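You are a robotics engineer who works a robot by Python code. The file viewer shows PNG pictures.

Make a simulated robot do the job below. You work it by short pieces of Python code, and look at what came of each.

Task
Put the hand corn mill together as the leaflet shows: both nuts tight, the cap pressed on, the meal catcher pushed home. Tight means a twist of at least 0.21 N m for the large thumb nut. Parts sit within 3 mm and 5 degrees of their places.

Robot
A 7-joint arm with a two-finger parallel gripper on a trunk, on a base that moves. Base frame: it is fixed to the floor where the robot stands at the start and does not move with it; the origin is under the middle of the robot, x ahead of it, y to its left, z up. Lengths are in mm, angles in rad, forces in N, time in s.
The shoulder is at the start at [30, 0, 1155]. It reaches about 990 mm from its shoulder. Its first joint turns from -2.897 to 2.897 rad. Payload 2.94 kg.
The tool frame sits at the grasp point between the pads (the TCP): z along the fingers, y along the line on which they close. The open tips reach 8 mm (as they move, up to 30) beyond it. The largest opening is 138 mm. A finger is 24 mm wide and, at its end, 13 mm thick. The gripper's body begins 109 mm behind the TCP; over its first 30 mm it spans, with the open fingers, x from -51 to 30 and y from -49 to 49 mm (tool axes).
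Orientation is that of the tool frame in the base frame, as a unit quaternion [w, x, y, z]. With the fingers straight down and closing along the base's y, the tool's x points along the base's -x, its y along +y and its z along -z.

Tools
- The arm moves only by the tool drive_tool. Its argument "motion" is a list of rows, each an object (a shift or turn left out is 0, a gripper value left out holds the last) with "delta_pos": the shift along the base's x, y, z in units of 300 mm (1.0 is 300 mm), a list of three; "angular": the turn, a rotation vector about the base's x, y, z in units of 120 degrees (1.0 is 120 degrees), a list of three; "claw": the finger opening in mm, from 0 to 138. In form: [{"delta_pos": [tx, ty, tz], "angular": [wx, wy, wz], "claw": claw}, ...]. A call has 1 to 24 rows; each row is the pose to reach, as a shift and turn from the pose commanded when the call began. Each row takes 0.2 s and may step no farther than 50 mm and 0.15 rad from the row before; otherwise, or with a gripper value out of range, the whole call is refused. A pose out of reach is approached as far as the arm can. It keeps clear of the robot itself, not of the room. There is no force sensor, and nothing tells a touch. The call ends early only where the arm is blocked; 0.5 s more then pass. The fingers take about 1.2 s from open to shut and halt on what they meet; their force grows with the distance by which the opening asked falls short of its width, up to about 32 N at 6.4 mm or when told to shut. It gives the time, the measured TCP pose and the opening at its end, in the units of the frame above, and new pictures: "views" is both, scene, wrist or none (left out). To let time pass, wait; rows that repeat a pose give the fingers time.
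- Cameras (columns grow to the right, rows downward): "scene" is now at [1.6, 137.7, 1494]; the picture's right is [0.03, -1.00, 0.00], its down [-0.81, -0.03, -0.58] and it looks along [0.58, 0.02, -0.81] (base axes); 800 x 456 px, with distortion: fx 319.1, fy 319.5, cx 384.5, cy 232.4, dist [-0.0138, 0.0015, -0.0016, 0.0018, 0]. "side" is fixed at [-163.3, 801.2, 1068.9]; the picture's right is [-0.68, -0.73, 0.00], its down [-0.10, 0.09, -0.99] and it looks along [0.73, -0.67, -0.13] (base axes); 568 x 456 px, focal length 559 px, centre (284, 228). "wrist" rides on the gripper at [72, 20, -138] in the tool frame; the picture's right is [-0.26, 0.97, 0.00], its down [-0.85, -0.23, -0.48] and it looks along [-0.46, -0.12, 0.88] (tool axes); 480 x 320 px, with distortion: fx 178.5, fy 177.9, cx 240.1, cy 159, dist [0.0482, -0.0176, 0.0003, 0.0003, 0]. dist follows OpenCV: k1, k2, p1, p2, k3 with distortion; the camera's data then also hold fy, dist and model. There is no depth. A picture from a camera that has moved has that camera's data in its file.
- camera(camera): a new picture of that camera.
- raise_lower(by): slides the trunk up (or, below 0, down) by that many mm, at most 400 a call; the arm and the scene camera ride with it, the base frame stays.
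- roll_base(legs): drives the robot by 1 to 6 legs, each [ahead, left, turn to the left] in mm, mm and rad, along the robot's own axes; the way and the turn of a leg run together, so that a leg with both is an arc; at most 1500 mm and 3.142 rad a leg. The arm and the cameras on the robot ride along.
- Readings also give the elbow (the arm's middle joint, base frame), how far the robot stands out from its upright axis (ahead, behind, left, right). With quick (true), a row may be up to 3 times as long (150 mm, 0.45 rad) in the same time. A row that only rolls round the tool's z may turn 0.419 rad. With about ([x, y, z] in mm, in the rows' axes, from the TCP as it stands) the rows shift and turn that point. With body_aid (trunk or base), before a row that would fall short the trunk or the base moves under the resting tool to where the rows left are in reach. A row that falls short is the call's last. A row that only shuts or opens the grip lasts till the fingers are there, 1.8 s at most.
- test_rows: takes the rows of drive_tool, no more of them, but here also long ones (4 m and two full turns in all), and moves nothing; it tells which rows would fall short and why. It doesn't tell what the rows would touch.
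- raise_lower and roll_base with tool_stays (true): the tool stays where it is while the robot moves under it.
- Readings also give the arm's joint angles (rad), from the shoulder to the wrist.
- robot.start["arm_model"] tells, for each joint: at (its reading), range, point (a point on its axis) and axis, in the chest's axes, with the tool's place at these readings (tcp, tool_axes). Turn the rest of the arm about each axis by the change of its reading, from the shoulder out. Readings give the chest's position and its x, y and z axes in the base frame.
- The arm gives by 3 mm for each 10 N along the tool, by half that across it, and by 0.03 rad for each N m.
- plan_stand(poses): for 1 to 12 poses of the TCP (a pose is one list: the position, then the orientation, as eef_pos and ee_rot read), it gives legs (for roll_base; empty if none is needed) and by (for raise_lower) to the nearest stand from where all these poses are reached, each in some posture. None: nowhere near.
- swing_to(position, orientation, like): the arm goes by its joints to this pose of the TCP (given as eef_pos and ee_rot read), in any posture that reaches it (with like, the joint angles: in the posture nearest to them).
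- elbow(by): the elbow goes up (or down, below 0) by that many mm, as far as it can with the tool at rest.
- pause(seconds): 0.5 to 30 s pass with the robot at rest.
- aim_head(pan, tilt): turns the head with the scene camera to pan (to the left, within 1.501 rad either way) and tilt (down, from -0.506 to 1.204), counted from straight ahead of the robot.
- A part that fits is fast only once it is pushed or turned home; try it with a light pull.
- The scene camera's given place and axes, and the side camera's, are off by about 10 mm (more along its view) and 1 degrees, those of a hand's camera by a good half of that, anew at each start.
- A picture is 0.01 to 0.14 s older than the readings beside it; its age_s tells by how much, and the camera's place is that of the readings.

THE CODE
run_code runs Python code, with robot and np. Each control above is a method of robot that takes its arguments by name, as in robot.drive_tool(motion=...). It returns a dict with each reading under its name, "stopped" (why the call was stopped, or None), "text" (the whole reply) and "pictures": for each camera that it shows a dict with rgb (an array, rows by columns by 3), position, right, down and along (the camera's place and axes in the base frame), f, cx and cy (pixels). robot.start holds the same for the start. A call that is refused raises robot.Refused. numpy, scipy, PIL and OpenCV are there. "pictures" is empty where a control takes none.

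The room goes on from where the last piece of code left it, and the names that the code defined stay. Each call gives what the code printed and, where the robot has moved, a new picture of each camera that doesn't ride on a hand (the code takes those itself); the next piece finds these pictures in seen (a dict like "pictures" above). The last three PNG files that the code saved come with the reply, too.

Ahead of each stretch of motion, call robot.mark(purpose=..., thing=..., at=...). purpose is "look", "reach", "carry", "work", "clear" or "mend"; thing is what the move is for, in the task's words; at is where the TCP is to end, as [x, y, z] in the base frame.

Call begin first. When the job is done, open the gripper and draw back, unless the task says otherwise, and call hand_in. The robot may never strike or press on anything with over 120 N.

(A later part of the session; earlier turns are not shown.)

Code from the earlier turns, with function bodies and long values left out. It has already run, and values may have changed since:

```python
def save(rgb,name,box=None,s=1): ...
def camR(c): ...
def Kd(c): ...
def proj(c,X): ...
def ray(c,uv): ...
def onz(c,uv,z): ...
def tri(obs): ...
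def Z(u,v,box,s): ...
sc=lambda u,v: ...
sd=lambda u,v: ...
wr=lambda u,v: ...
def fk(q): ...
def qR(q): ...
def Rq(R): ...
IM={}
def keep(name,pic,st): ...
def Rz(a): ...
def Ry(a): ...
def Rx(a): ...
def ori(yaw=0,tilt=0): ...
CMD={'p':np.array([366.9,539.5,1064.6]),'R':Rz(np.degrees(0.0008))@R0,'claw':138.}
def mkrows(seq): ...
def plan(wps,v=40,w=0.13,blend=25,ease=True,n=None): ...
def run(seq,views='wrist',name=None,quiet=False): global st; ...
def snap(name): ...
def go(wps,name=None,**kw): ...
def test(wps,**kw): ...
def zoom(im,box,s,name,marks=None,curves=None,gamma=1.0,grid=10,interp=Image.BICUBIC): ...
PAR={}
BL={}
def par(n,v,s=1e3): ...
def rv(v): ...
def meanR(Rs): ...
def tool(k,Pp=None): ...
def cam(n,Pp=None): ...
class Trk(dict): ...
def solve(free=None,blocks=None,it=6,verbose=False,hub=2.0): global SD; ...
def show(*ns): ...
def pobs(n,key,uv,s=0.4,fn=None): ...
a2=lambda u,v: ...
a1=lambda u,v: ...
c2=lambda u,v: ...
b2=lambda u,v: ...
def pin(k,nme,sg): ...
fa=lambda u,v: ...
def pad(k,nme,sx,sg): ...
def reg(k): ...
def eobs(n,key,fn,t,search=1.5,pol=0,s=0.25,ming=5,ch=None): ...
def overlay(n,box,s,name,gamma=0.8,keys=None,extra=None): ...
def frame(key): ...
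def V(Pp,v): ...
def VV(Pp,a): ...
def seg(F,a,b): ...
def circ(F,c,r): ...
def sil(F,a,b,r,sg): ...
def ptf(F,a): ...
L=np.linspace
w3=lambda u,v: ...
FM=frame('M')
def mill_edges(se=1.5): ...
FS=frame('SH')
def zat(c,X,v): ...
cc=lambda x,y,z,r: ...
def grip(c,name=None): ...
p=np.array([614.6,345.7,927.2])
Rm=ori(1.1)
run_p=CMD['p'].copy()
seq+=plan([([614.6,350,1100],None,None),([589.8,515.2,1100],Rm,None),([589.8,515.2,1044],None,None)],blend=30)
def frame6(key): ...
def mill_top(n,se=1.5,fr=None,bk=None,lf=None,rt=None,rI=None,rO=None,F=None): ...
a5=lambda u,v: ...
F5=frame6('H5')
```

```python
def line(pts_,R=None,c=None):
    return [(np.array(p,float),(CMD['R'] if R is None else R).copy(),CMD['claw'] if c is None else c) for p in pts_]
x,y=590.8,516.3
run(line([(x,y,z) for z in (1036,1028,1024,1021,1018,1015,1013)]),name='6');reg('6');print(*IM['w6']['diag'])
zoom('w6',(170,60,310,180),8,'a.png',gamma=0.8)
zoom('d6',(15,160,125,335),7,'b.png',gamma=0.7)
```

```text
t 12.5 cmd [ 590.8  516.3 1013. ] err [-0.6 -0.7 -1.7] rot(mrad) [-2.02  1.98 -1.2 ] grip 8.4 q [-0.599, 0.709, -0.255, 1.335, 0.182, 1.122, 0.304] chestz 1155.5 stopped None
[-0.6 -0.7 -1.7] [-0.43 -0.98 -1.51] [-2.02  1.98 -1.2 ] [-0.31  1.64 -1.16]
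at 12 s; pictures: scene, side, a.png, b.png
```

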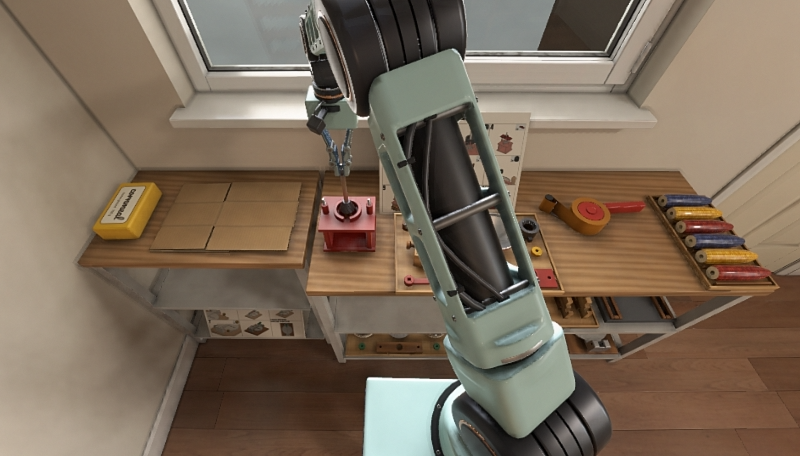

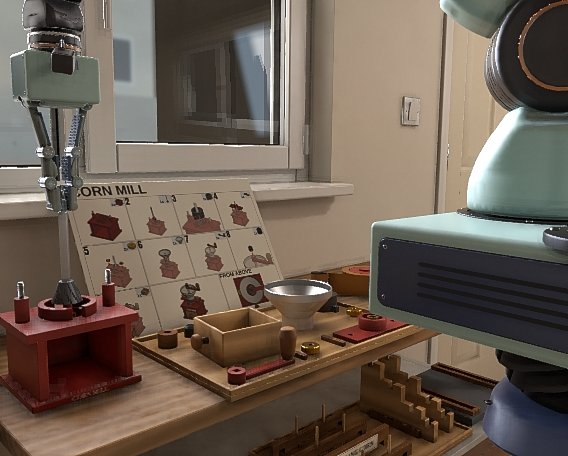

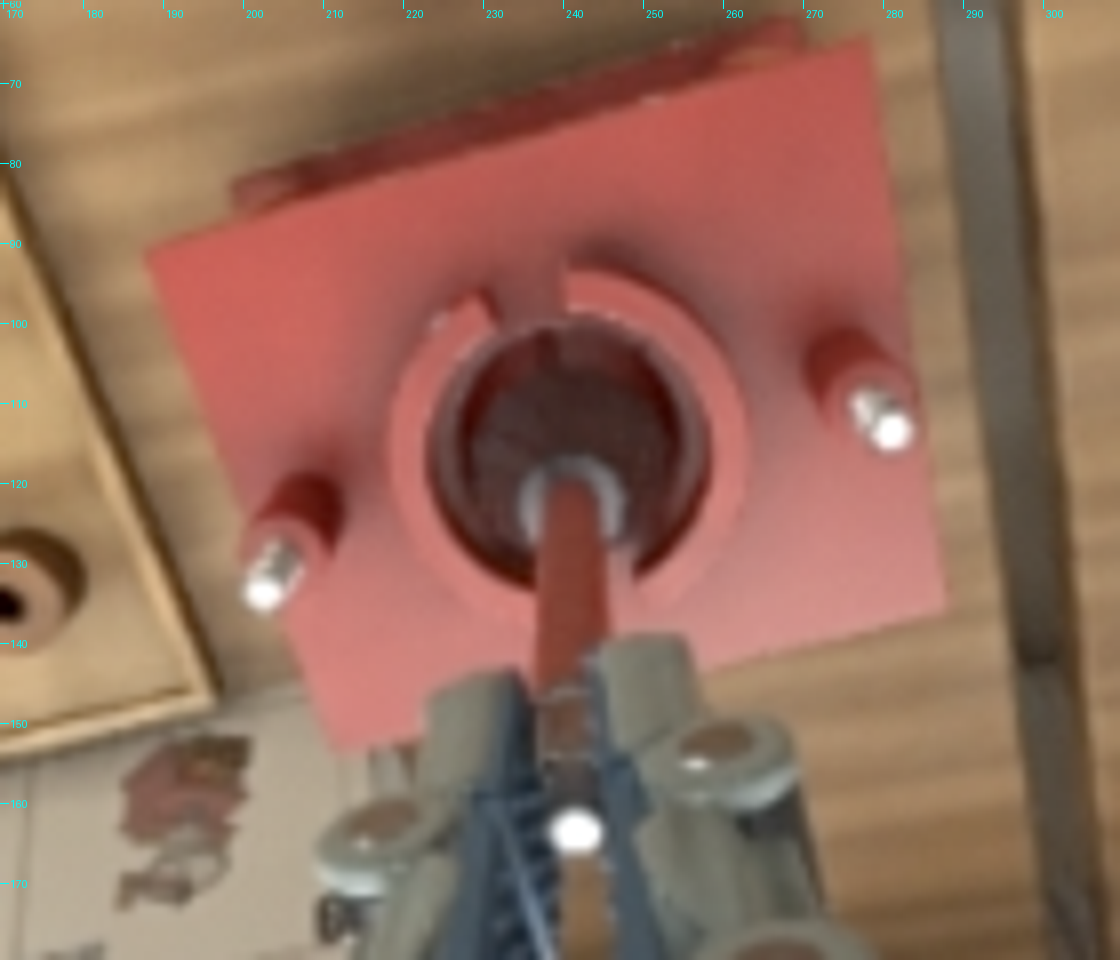

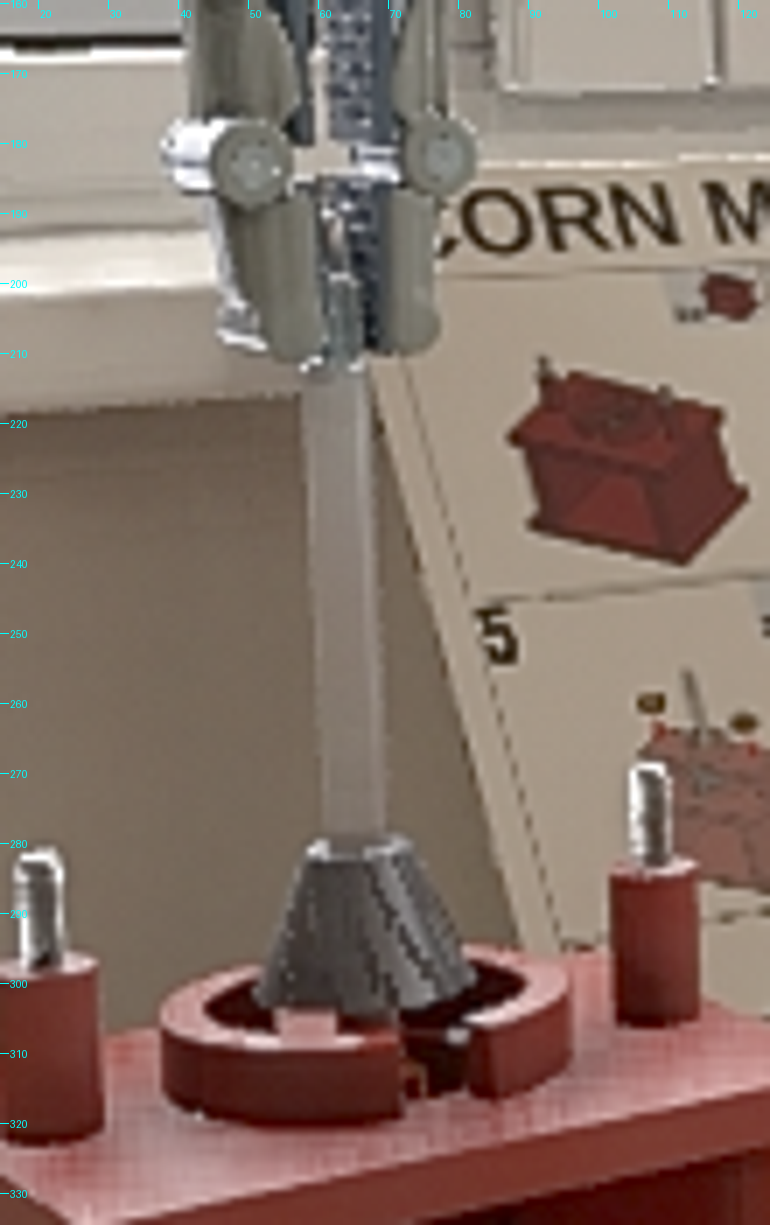

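```python
a6=lambda u,v:Z(u,v,(170,60),8)
pobs('w6','studL',a6(890,428),.3);pobs('w6','studR',a6(262,593),.3)
par('H6',[590,515.3,1009.5,0,0,0],np.array([5,5,3,.01,1,1]));F6=frame6('H6')
pobs('w6','shtop',a6(577,831),.3,ptf(F6,(0,0,0)))
par('cT',9.5,2)
solve(it=2)
for se in(2,1.2):
    mill_top('w6',se,bk=L(.62,.95,14),lf=L(.05,.95,25),rt=L(.05,.55,15),rI=np.r_[L(35,120,14),L(240,325,14)])
    for s_ in(1,-1):
        eobs('d6','sh%d'%s_,sil(F6,(0,0,-40),(0,0,-118),'shR',s_),L(0,1,25),search=se,s=.3)
        eobs('w6','sh%d'%s_,sil(F6,(0,0,-38),(0,0,-100),'shR',s_),L(0,1,15),search=se,s=.25)
    for n,F in(('w3',FS),('w5',F5),('w6',F6)): eobs(n,'cT',circ(F,(0,0,'cTz'),'cT'),L(60,300,20),search=se,s=.25,pol=0)
    solve(it=3)
solve(it=1,verbose=1.6)
show('wm','M','H5','H6','cT','cTz','T6');print(tool('6')[0],'at bearing',F6(PAR,[[0,0,-168]]),'H5 end',F5(PAR,[[0,0,-175]]))
overlay('w6',(200,90,280,170),12,'a.png')
```

```text
('d0', 'drFL') 2 rms 1.99 [-2.68  0.86]
('w2', ('padT', -1, 1)) 2 rms 1.66 [ 0.22 -2.34]
('d5', 'stub1') 3 rms 1.70 [-1.72 -1.77 -1.59]
wm [-1.99 -5.09 -4.23 -2.08 -0.13  6.49] +- [0.19 0.42 0.71 2.05 1.2  0.79]
M [589.4  515.36 840.84   1.05] +- [0.48 0.33 0.8  0.1 ]
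H5 [ 588.69  514.19 1041.08   -0.      0.01    0.17] +- [0.66 0.37 1.03 0.01 0.14 0.28]
H6 [ 590.95  516.16 1009.64    0.     -0.18    0.5 ] +- [1.11 0.47 1.96 0.01 0.17 0.37]
cT [9.83] +- [0.15]
cTz [-122.23] +- [1.29]
T6 [ 0.41  0.5   0.27  0.33 -0.29  0.15] +- [0.35 0.31 0.42 1.09 1.21 1.22]
[ 590.87  516.24 1012.2 ] at bearing [[589.48 515.63 841.64]] H5 end [[588.17 514.22 866.08]]
at 12 s; pictures: a.png
```

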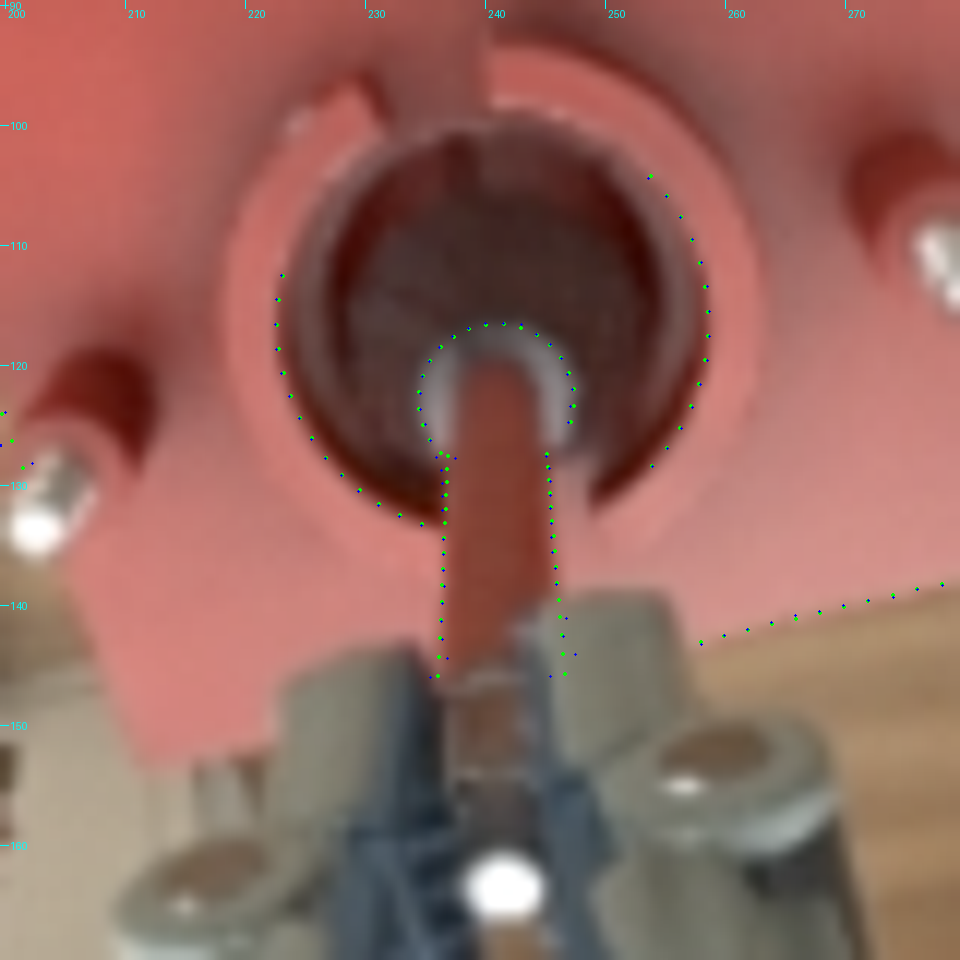

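```python
x,y=589.7,515.7
run(line([(x,y,z) for z in (1009,1004,999,996,993.5,992.5)]),name='7');reg('7');print(*IM['w7']['diag'])
zoom('w7',(170,60,310,180),8,'a.png',gamma=0.8)
zoom('d7',(15,160,125,335),7,'b.png',gamma=0.7)
```

```text
t 14.1 cmd [589.7 515.7 992.5] err [1.6 0.7 4.6] rot(mrad) [ 0.04 -4.   -3.2 ] grip 8.4 q [-0.597, 0.724, -0.25, 1.358, 0.183, 1.08, 0.302] chestz 1155.9 stopped None
[1.6 0.7 4.6] [1.16 0.76 3.79] [ 0.04 -4.   -3.2 ] [-1.33 -2.54 -0.43]
at 14 s; pictures: scene, side, a.png, b.png
```

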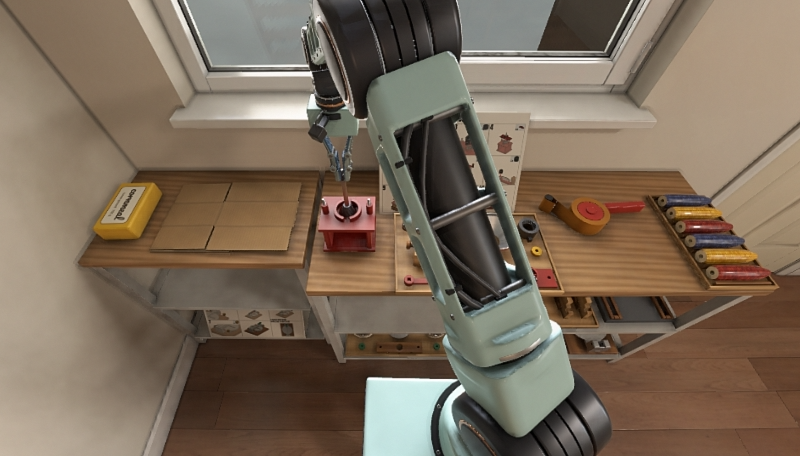

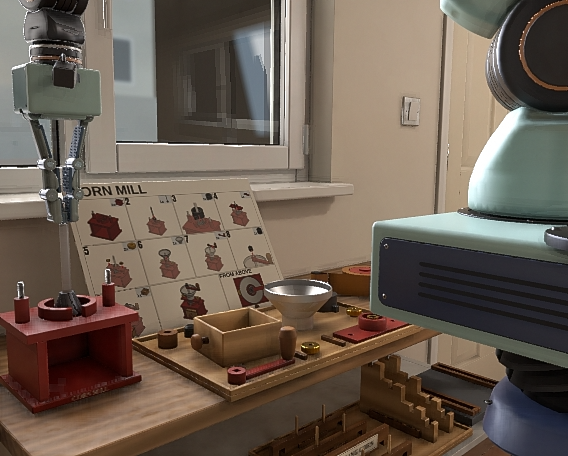

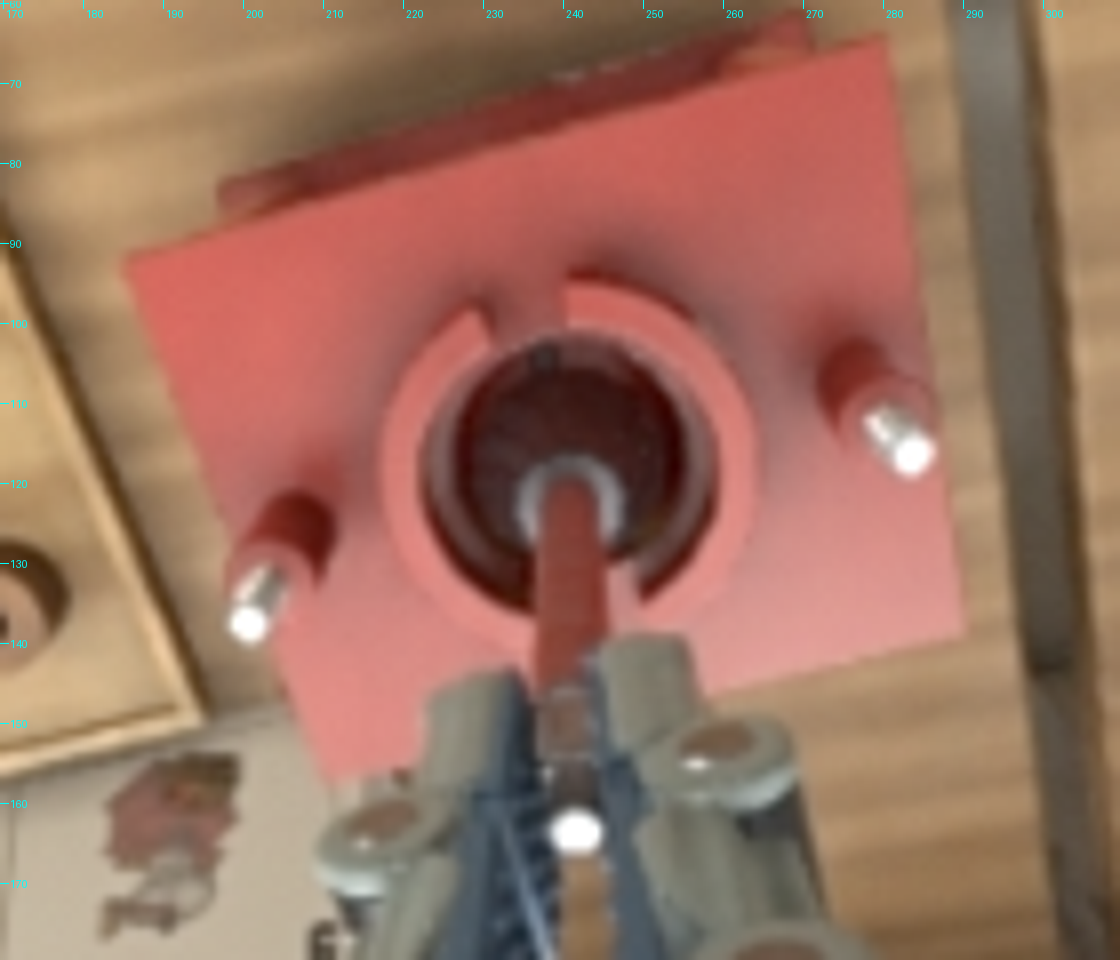

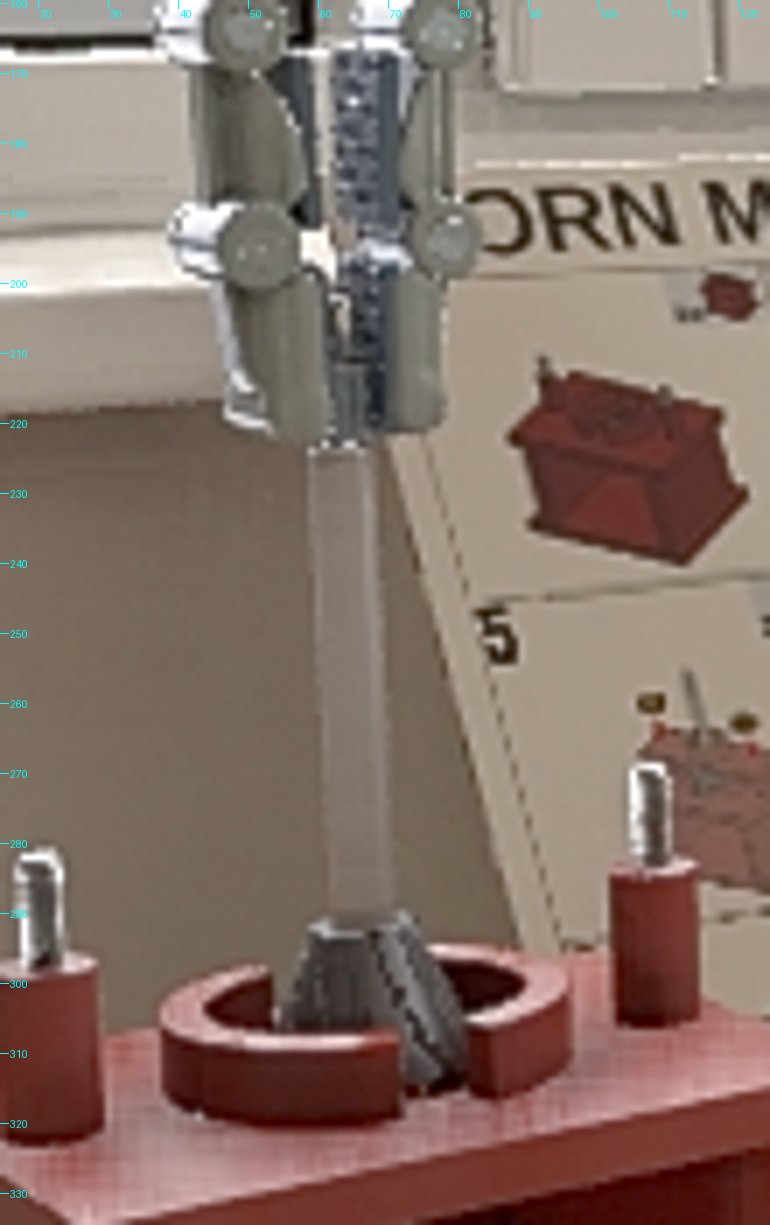

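```python
robot.mark(purpose='clear',thing='shaft with the cone burr',at=[589.7,515.7,1045])
run(line([(589.9,515.7,997.5)],c=12)+line([(589.9,515.7,1000)],c=32)+line([(589.9,515.7,1012),(589.9,515.7,1040)],c=40))
robot.mark(purpose='reach',thing='ring burr',at=[592,-4,797])
wp=[([588,490,1060],None,50),([582,60,930],ori(-25,15),84),([581,1,850],None,84)]
test(wp)
go(wp,name='8',blend=35);reg('8');print(*IM['w8']['diag'])
save(IM['w8']['rgb'],'a.png',None,3)
zoom('w8',(190,100,300,200),12,'b.png',gamma=0.6)
zoom('d8',(15,170,125,335),7,'c.png',gamma=0.7)
```

```text
t 15.3 cmd [ 589.9  515.7 1040. ] err [ 1.9 -0.1  0.9] rot(mrad) [-1.98 -2.02 -3.2 ] grip 39.8 q [-0.595, 0.681, -0.253, 1.299, 0.169, 1.183, 0.312] chestz 1154.7 stopped None
every row is in reach
t 19.0 cmd [581.   1. 850.] err [ 0.4  0.  -0.5] rot(mrad) [ 2.06 -3.89 -2.73] grip 84.0 q [0.332, 0.822, -0.199, 1.717, 0.415, 0.375, -0.379] chestz 1155.0 stopped None
[ 0.4  0.  -0.5] [-0.13 -0.34 -2.6 ] [ 2.06 -3.89 -2.73] [ 0.08 -0.81 -3.28]
at 19 s; pictures: scene, side, a.png, b.png, c.png
```

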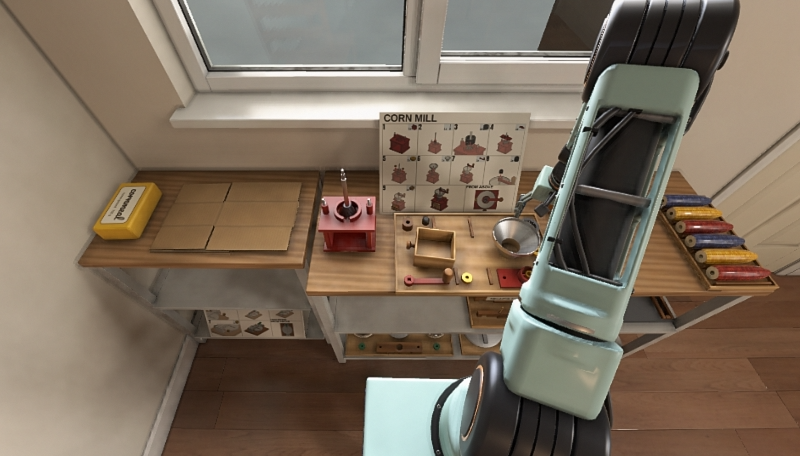

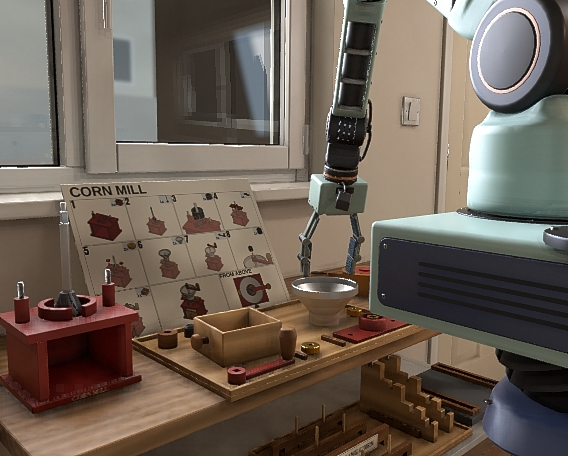

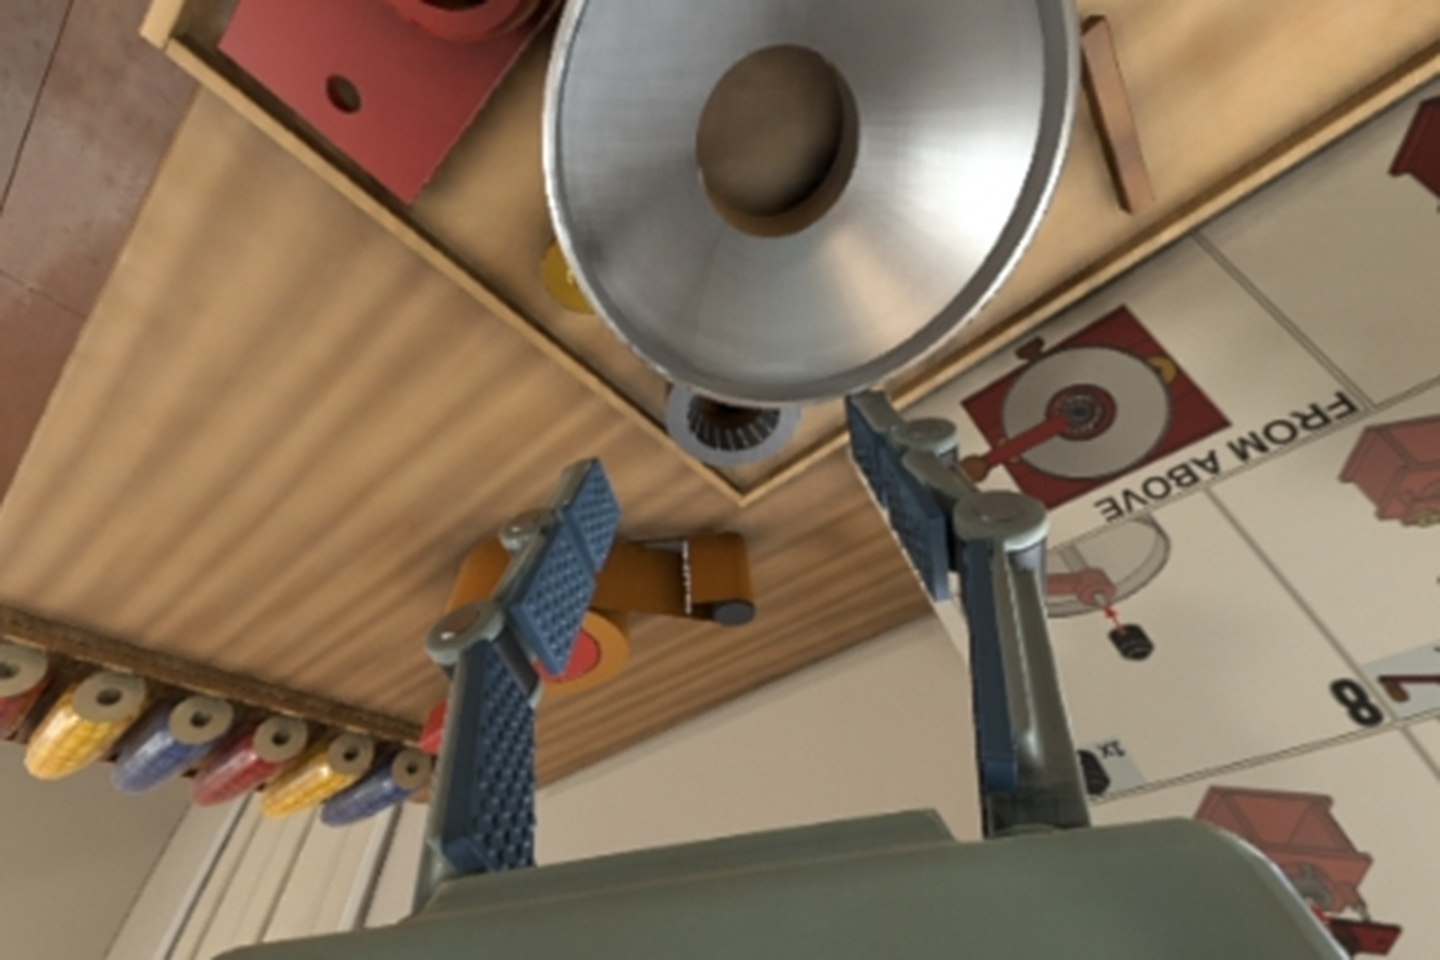

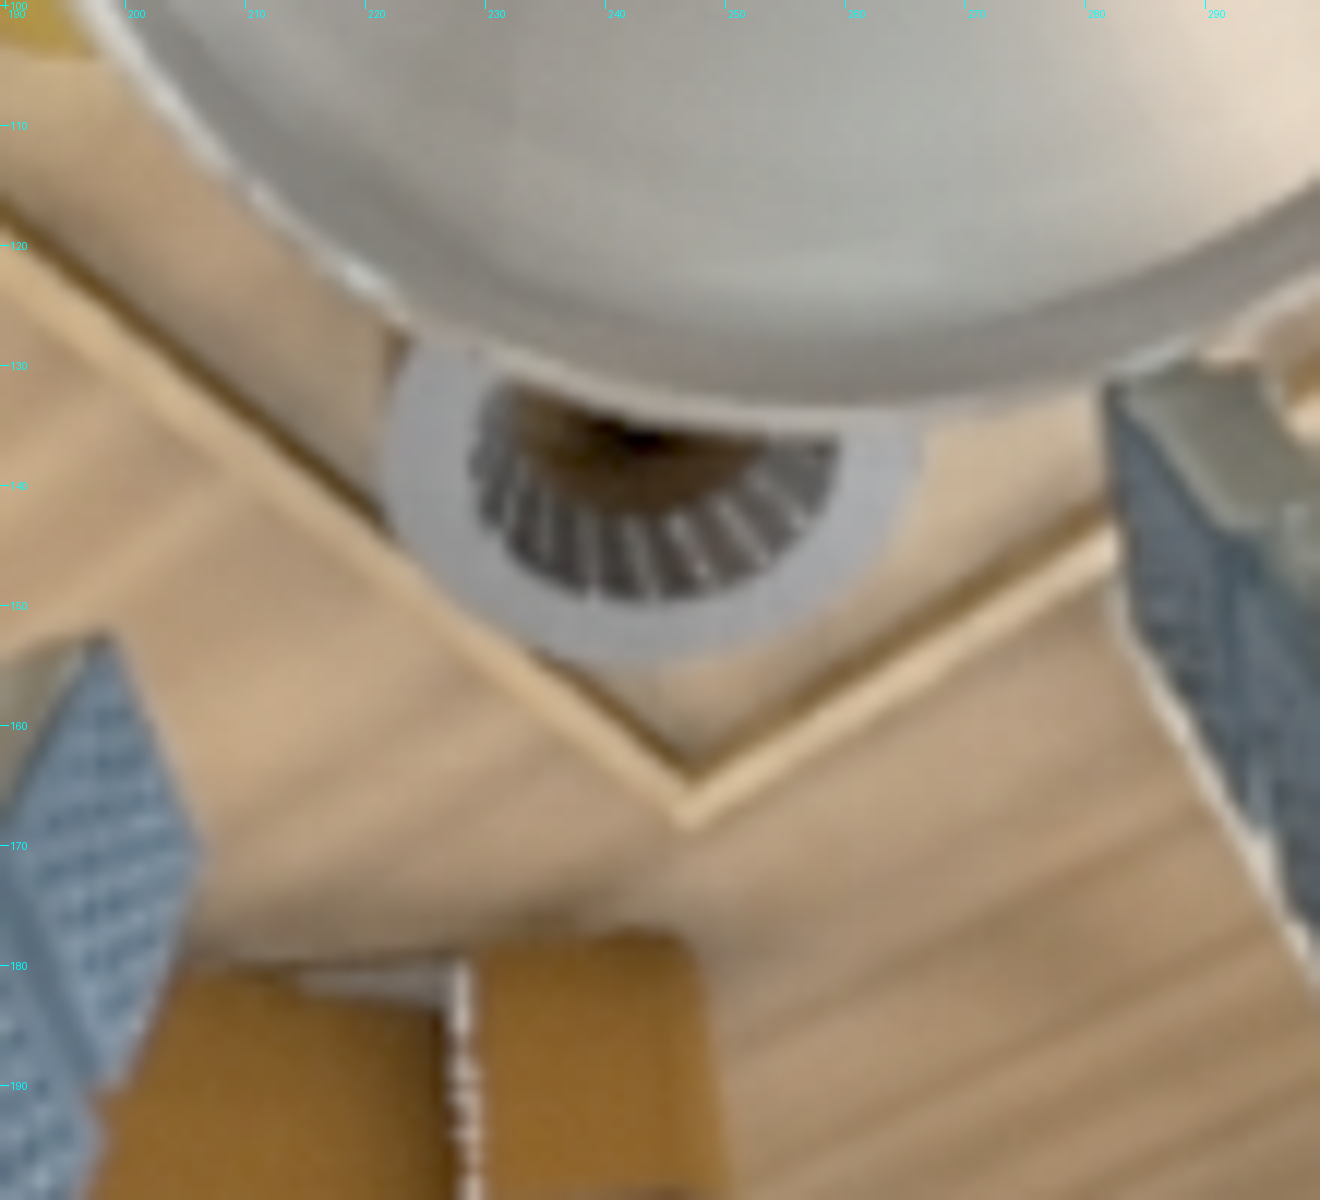

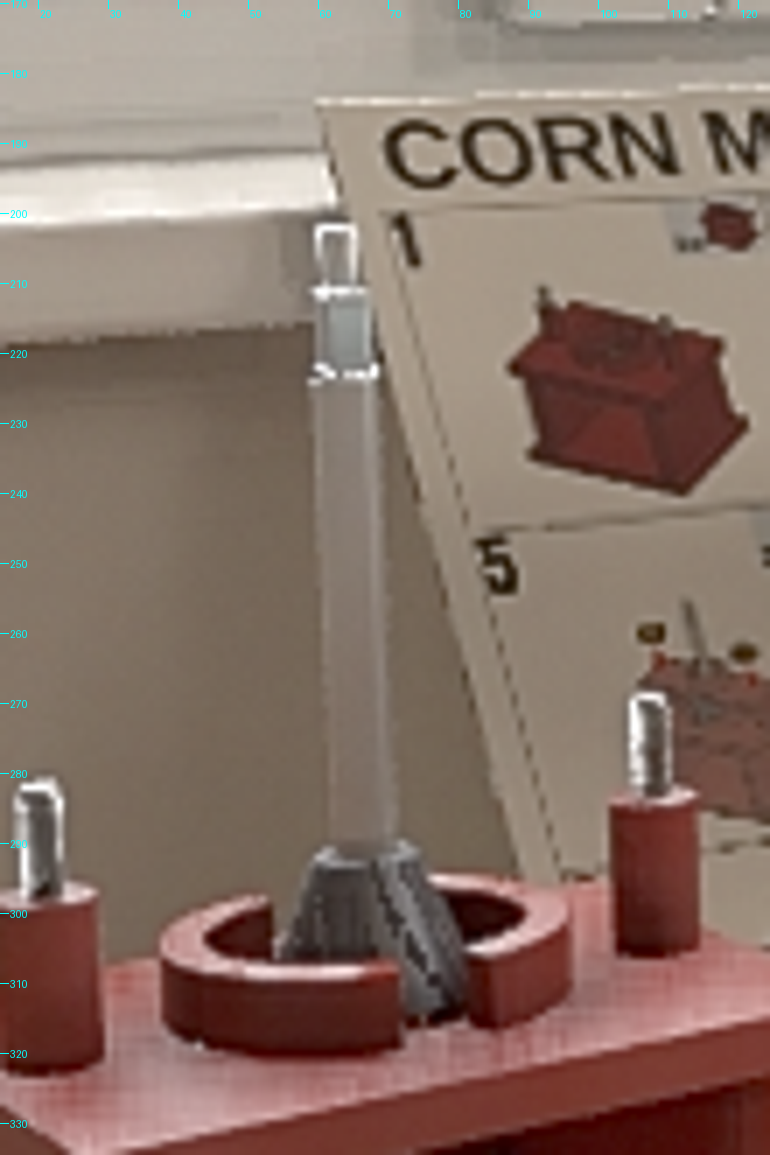

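```python
sv=dict(CMD);CMD.update(p=np.array([589.9,515.7,1040.]),R=Rm,claw=40.)
for p,R,c in plan(wp,blend=35):
    tips=[p+R@np.array([0,s_*(c/2+6),28]) for s_ in(1,-1)];print(p,round(c),*tips)
CMD.update(sv)
print('hopper before',PAR['hopper'])
print('hopper now',tri([(cam('d8'),np.array([325,286.])),(cam('s8'),np.array([517,233.]))]))
A=zoom('d7',(200,240,400,380),6,None,gamma=.8);B=zoom('d8',(200,240,400,380),6,None,gamma=.8)
A.save('a.png');B.save('b.png')
zoom('s8',(385,190,565,300),8,'c.png',gamma=.8)
```

```text
[ 588.65  496.99 1052.18] 47 [ 588.08  526.55 1024.18] [ 589.22  467.43 1024.18]
[ 587.62  461.81 1051.17] 52 [ 588.43  493.82 1023.05] [ 587.76  429.6  1023.29]
[ 587.09  424.78 1040.28] 55 [ 589.84  458.05 1012.05] [ 586.51  390.98 1012.56]
[ 586.57  387.69 1029.07] 58 [ 591.38  422.14 1000.74] [ 585.16  352.33 1001.51]
[ 586.05  350.6  1017.86] 61 [593.02 386.14 989.48] [583.68 313.73 990.44]
[ 585.54  313.51 1006.64] 64 [594.76 350.05 978.26] [582.09 275.17 979.36]
[585.02 276.42 995.43] 67 [596.6  313.86 967.08] [580.38 236.67 968.26]
[584.5  239.33 984.22] 70 [598.52 277.57 955.95] [578.56 198.23 957.14]
[583.98 202.24 973.  ] 73 [600.52 241.16 944.87] [576.63 159.85 946.  ]
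[583.47 165.15 961.79] 76 [602.6  204.64 933.85] [574.59 121.55 934.82]
[582.95 128.06 950.57] 79 [604.75 168.   922.89] [572.45  83.33 923.62]
[582.43  91.01 939.3 ] 82 [606.96 131.28 911.93] [570.22  45.25 912.31]
[581.96  58.48 921.62] 84 [608.81  98.92 894.58] [568.24  11.91 894.58]
[581.55  33.2  893.66] 84 [608.4   73.64 866.62] [567.83 -13.37 866.62]
[581.16  10.2  862.47] 84 [608.01  50.64 835.43] [567.44 -36.37 835.43]
[581.   1. 850.] 84 [607.85  41.44 822.95] [567.28 -45.57 822.95]
hopper before [548.76 112.99 820.03]
hopper now (array([544.93,  47.55, 811.9 ]), array([[-0.3 , -0.08],
       [ 0.28,  0.34]]))
at 19 s; pictures: a.png, b.png, c.png
```

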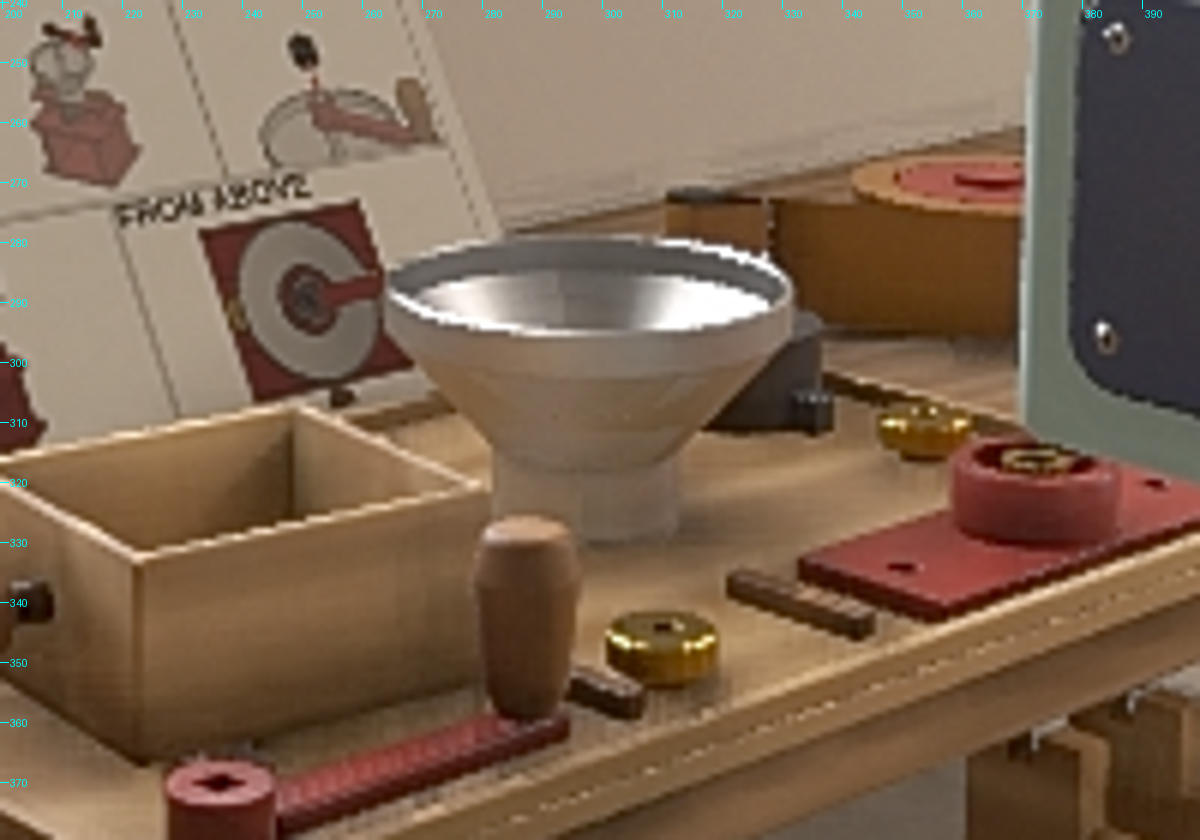

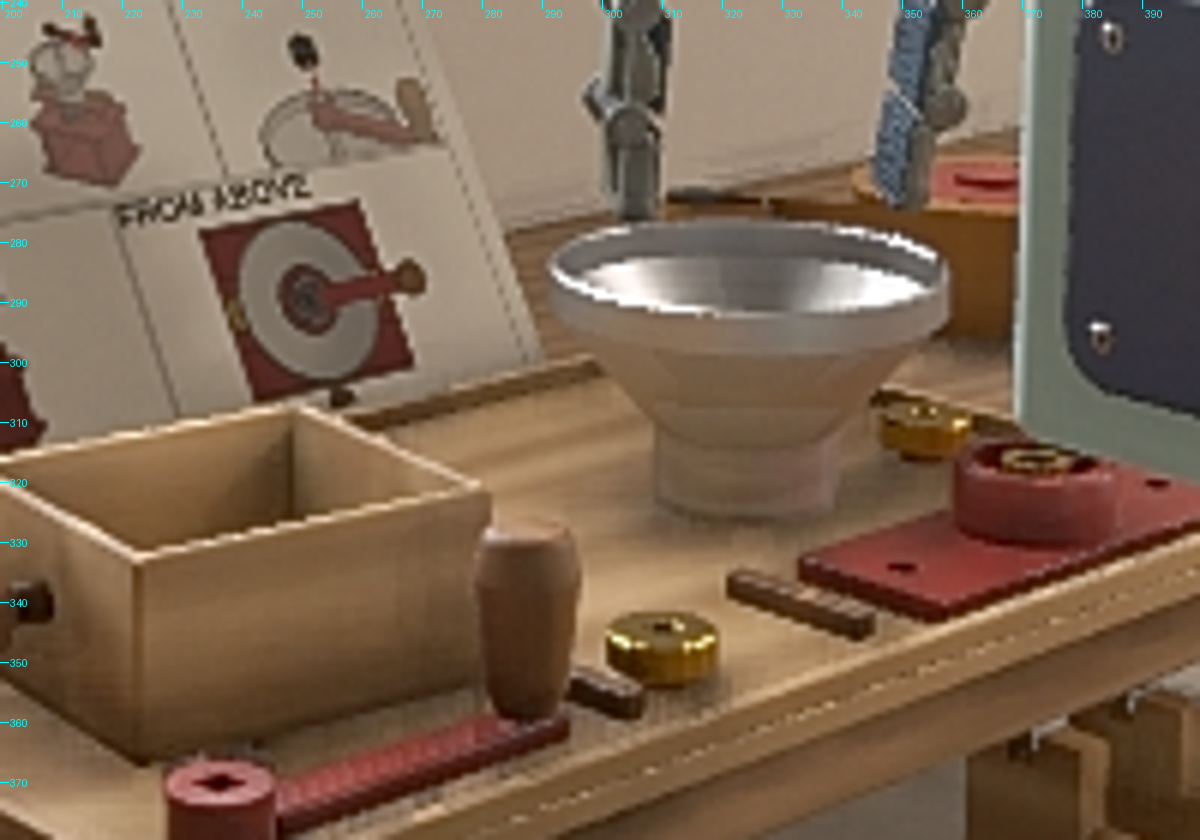

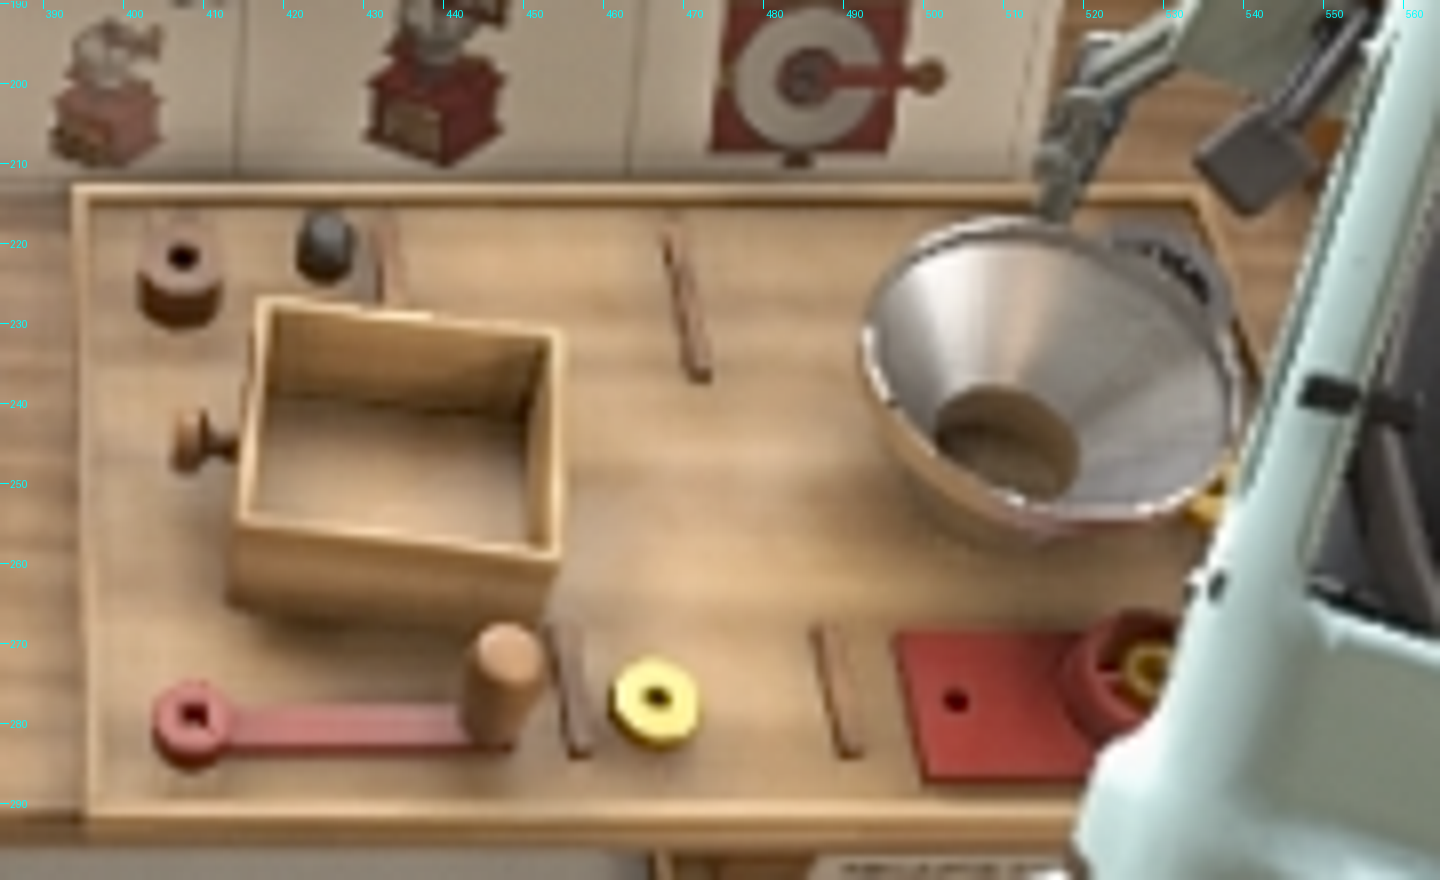

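```python
par('HP0',[548.8,113,818,0],np.array([50,50,50,.01]));par('HP1',[545,47.5,818,0],np.array([50,50,50,.01]));FH0=frame('HP0');FH1=frame('HP1')
BL[('tie','hz')]=lambda Pp:np.array([Pp['HP0'][2]-Pp['HP1'][2]])/.1
for k,v in dict(hO=62,hN=26,hNi=23,hNz=-48,hBz=-72,hBand=-10).items(): par(k,v,5)
par('RG',[598.5,-6.4,779,0],np.array([50,50,50,20]));FR=frame('RG')
for k,v in dict(gO=29.3,gI=20,gH=-32).items(): par(k,v,4)
par('trayBR',[665,-54,756]);pobs('w8','trayBR',Z(690,830,(190,100),12),.4);pobs('w3','trayBR',wr(208,562),.4);pobs('w0','trayBR',Z(610,972,(125,140),12),.5);pobs('s0','trayBR',sc(1240,571),.5)
pobs('w8','bridgeR',wr(344,94),.5);pobs('w8','trayFR',wr(140,35),1.5);del BL[('w8','trayFR')]
s8=lambda u,v:Z(u,v,(385,190),8)
for k,uv in dict(trayBL=s8(72,184),crankhole=s8(194,714),nut1=s8(657,697),bridgeL=s8(956,699),drBL=s8(256,297),drFL=s8(237,524),drFR=s8(561,560),drBR=s8(565,330),knobtop=s8(510,652),cap=s8(326,229)).items(): pobs('s8',k,uv,.45)
# hand-picked rim points to start from
def rimpts(n,key,F,c,r,uvs,s=1.):
    uvs=np.array(uvs,float)
    def f(Pp):
        cm=cam(n,Pp);cu=proj(cm,circ(F,c,r)(Pp,np.linspace(0,360,181),None));o=[]
        for q in uvs:
            i=min(np.argmin(np.linalg.norm(cu-q,axis=1)),179);t=cu[i+1]-cu[i];t/=np.linalg.norm(t);o.append((q-cu[i])@np.array([t[1],-t[0]]))
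        return np.array(o)/s
    BL[(n,key)]=f
rimpts('w8','hrim0',FH1,(0,0,0),'hO',[wr(*p) for p in[(563,5),(542,160),(590,305),(690,388),(790,404),(950,335),(1050,195),(1080,50)]])
e7=lambda u,v:Z(u,v,(200,240),6)
rimpts('d8','hrim0',FH1,(0,0,0),'hO',[e7(*p) for p in[(548,270),(750,219),(950,268),(750,315),(620,232),(880,232)]])
rimpts('d0','hrim0',FH0,(0,0,0),'hO',[e7(*p) for p in[(383,287),(590,233),(797,283),(590,335),(455,247),(725,247)]])
rimpts('w3','hrim0',FH0,(0,0,0),'hO',[wr(*p) for p in[(150,237),(61,320),(130,445),(270,494),(356,420),(290,295)]])
rimpts('w2','hrim0',FH0,(0,0,0),'hO',[wr(*p) for p in[(130,442),(64,490),(130,580),(225,606),(286,555),(230,470)]])
r8=lambda u,v:Z(u,v,(190,100),12)
rimpts('w8','grim0',FR,(0,0,0),'gI',[r8(*p) for p in[(468,450),(500,545),(590,597),(680,600),(790,545),(838,450)]])
rimpts('w8','grim1',FR,(0,0,0),'gO',[r8(*p) for p in[(378,460),(400,360),(430,580),(640,668),(850,585),(922,450)]])
pobs('s0','rgc',sc(1183,630),.5,ptf(FR,(0,0,0)));pobs('w0','rgc',Z(630,832,(125,140),12),.5,ptf(FR,(0,0,0)))
solve(it=4)
for se in(1.5,1.):
    eobs('w8','hrim',circ(FH1,(0,0,0),'hO'),np.r_[L(-150,20,40),L(50,90,10)],search=se,s=.5)
    eobs('w8','gI',circ(FR,(0,0,0),'gI'),L(-140,40,25),search=se)
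    eobs('w8','gO',circ(FR,(0,0,0),'gO'),L(-140,40,25),search=se)
    eobs('s0','gI',circ(FR,(0,0,0),'gI'),L(0,345,20),search=se)
    eobs('w0','gI',circ(FR,(0,0,0),'gI'),L(0,345,20),search=se)
    eobs('w3','gO',circ(FR,(0,0,0),'gO'),L(-170,-10,20),search=se)
    solve(it=3)
solve(it=1,verbose=1.6);show('wm','dm','sm','M','HP0','HP1','hO','RG','gO','gI','nut2','nut1','bridgeC','bridgeL','bridgeR','trayBR','trayBL','T8')
def cc(x,y,z,r): return np.c_[x+r*np.cos(L(0,6.29,60)),y+r*np.sin(L(0,6.29,60)),np.full(60,z)]
x,y,z=PAR['RG'][:3];hx,hy,hz=PAR['HP1'][:3]
overlay('d0',(255,265,385,345),10,'a.png',extra=[cc(x,y,z,29.3),cc(x,y,z-32,29.3),cc(*PAR['HP0'][:3],PAR['hO'][0]),cc(*PAR['HP0'][:2],747,26)])
overlay('w8',(160,0,380,180),6,'b.png',extra=[cc(x,y,z,29.3),cc(hx,hy,hz,PAR['hO'][0]),cc(*PAR['nut2'],15)])
overlay('s0',(415,195,460,255),20,'c.png',extra=[cc(x,y,z,29.3),cc(x,y,z-32,29.3)])
```

```text
('d0', 'drFL') 2 rms 1.99 [-2.64  0.97]
('w2', ('padT', -1, 1)) 2 rms 1.63 [ 0.19 -2.29]
('d5', 'stub1') 3 rms 1.71 [-1.73 -1.78 -1.6 ]
wm [-2.07 -4.98 -4.28 -2.32 -0.6   6.81] +- [0.18 0.42 0.69 2.01 1.13 0.76]
dm [ 4.13 -1.12  1.47 10.13  9.11 11.08] +- [1.06 1.29 0.87 1.29 1.25 1.  ]
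sm [ -0.09  -3.37 -23.4  -15.03  -9.88 -10.47] +- [3.54 4.25 1.79 4.83 3.92 2.16]
M [589.38 515.44 841.08   1.1 ] +- [0.47 0.32 0.77 0.09]
HP0 [551.39 112.77 820.3    0.  ] +- [0.85 1.14 1.06 0.01]
HP1 [537.16  63.5  820.3    0.  ] +- [0.66 0.54 1.05 0.01]
hO [62.18] +- [0.37]
RG [602.79  -7.09 779.03   0.16] +- [ 0.72  0.68  1.06 11.88]
gO [29.04] +- [0.36]
gI [19.63] +- [0.26]
nut2 [528.03 -17.45 758.04] +- [1.75 1.68 1.56]
nut1 [437.58 192.2  761.24] +- [0.6  0.62 1.02]
bridgeC [442.94  30.43 774.87] +- [1.07 1.24 1.31]
bridgeL [442.67  90.17 754.15] +- [0.64 0.78 1.05]
bridgeR [444.52 -29.74 754.25] +- [0.67 0.79 1.19]
trayBR [670.81 -52.39 754.15] +- [1.19 1.24 1.48]
trayBL [662.87 386.02 755.15] +- [0.83 0.52 1.18]
T8 [-0.55 -0.2  -0.02  0.34  0.4   0.29] +- [0.47 0.49 0.48 1.28 1.27 1.27]
at 19 s; pictures: a.png, b.png, c.png
```

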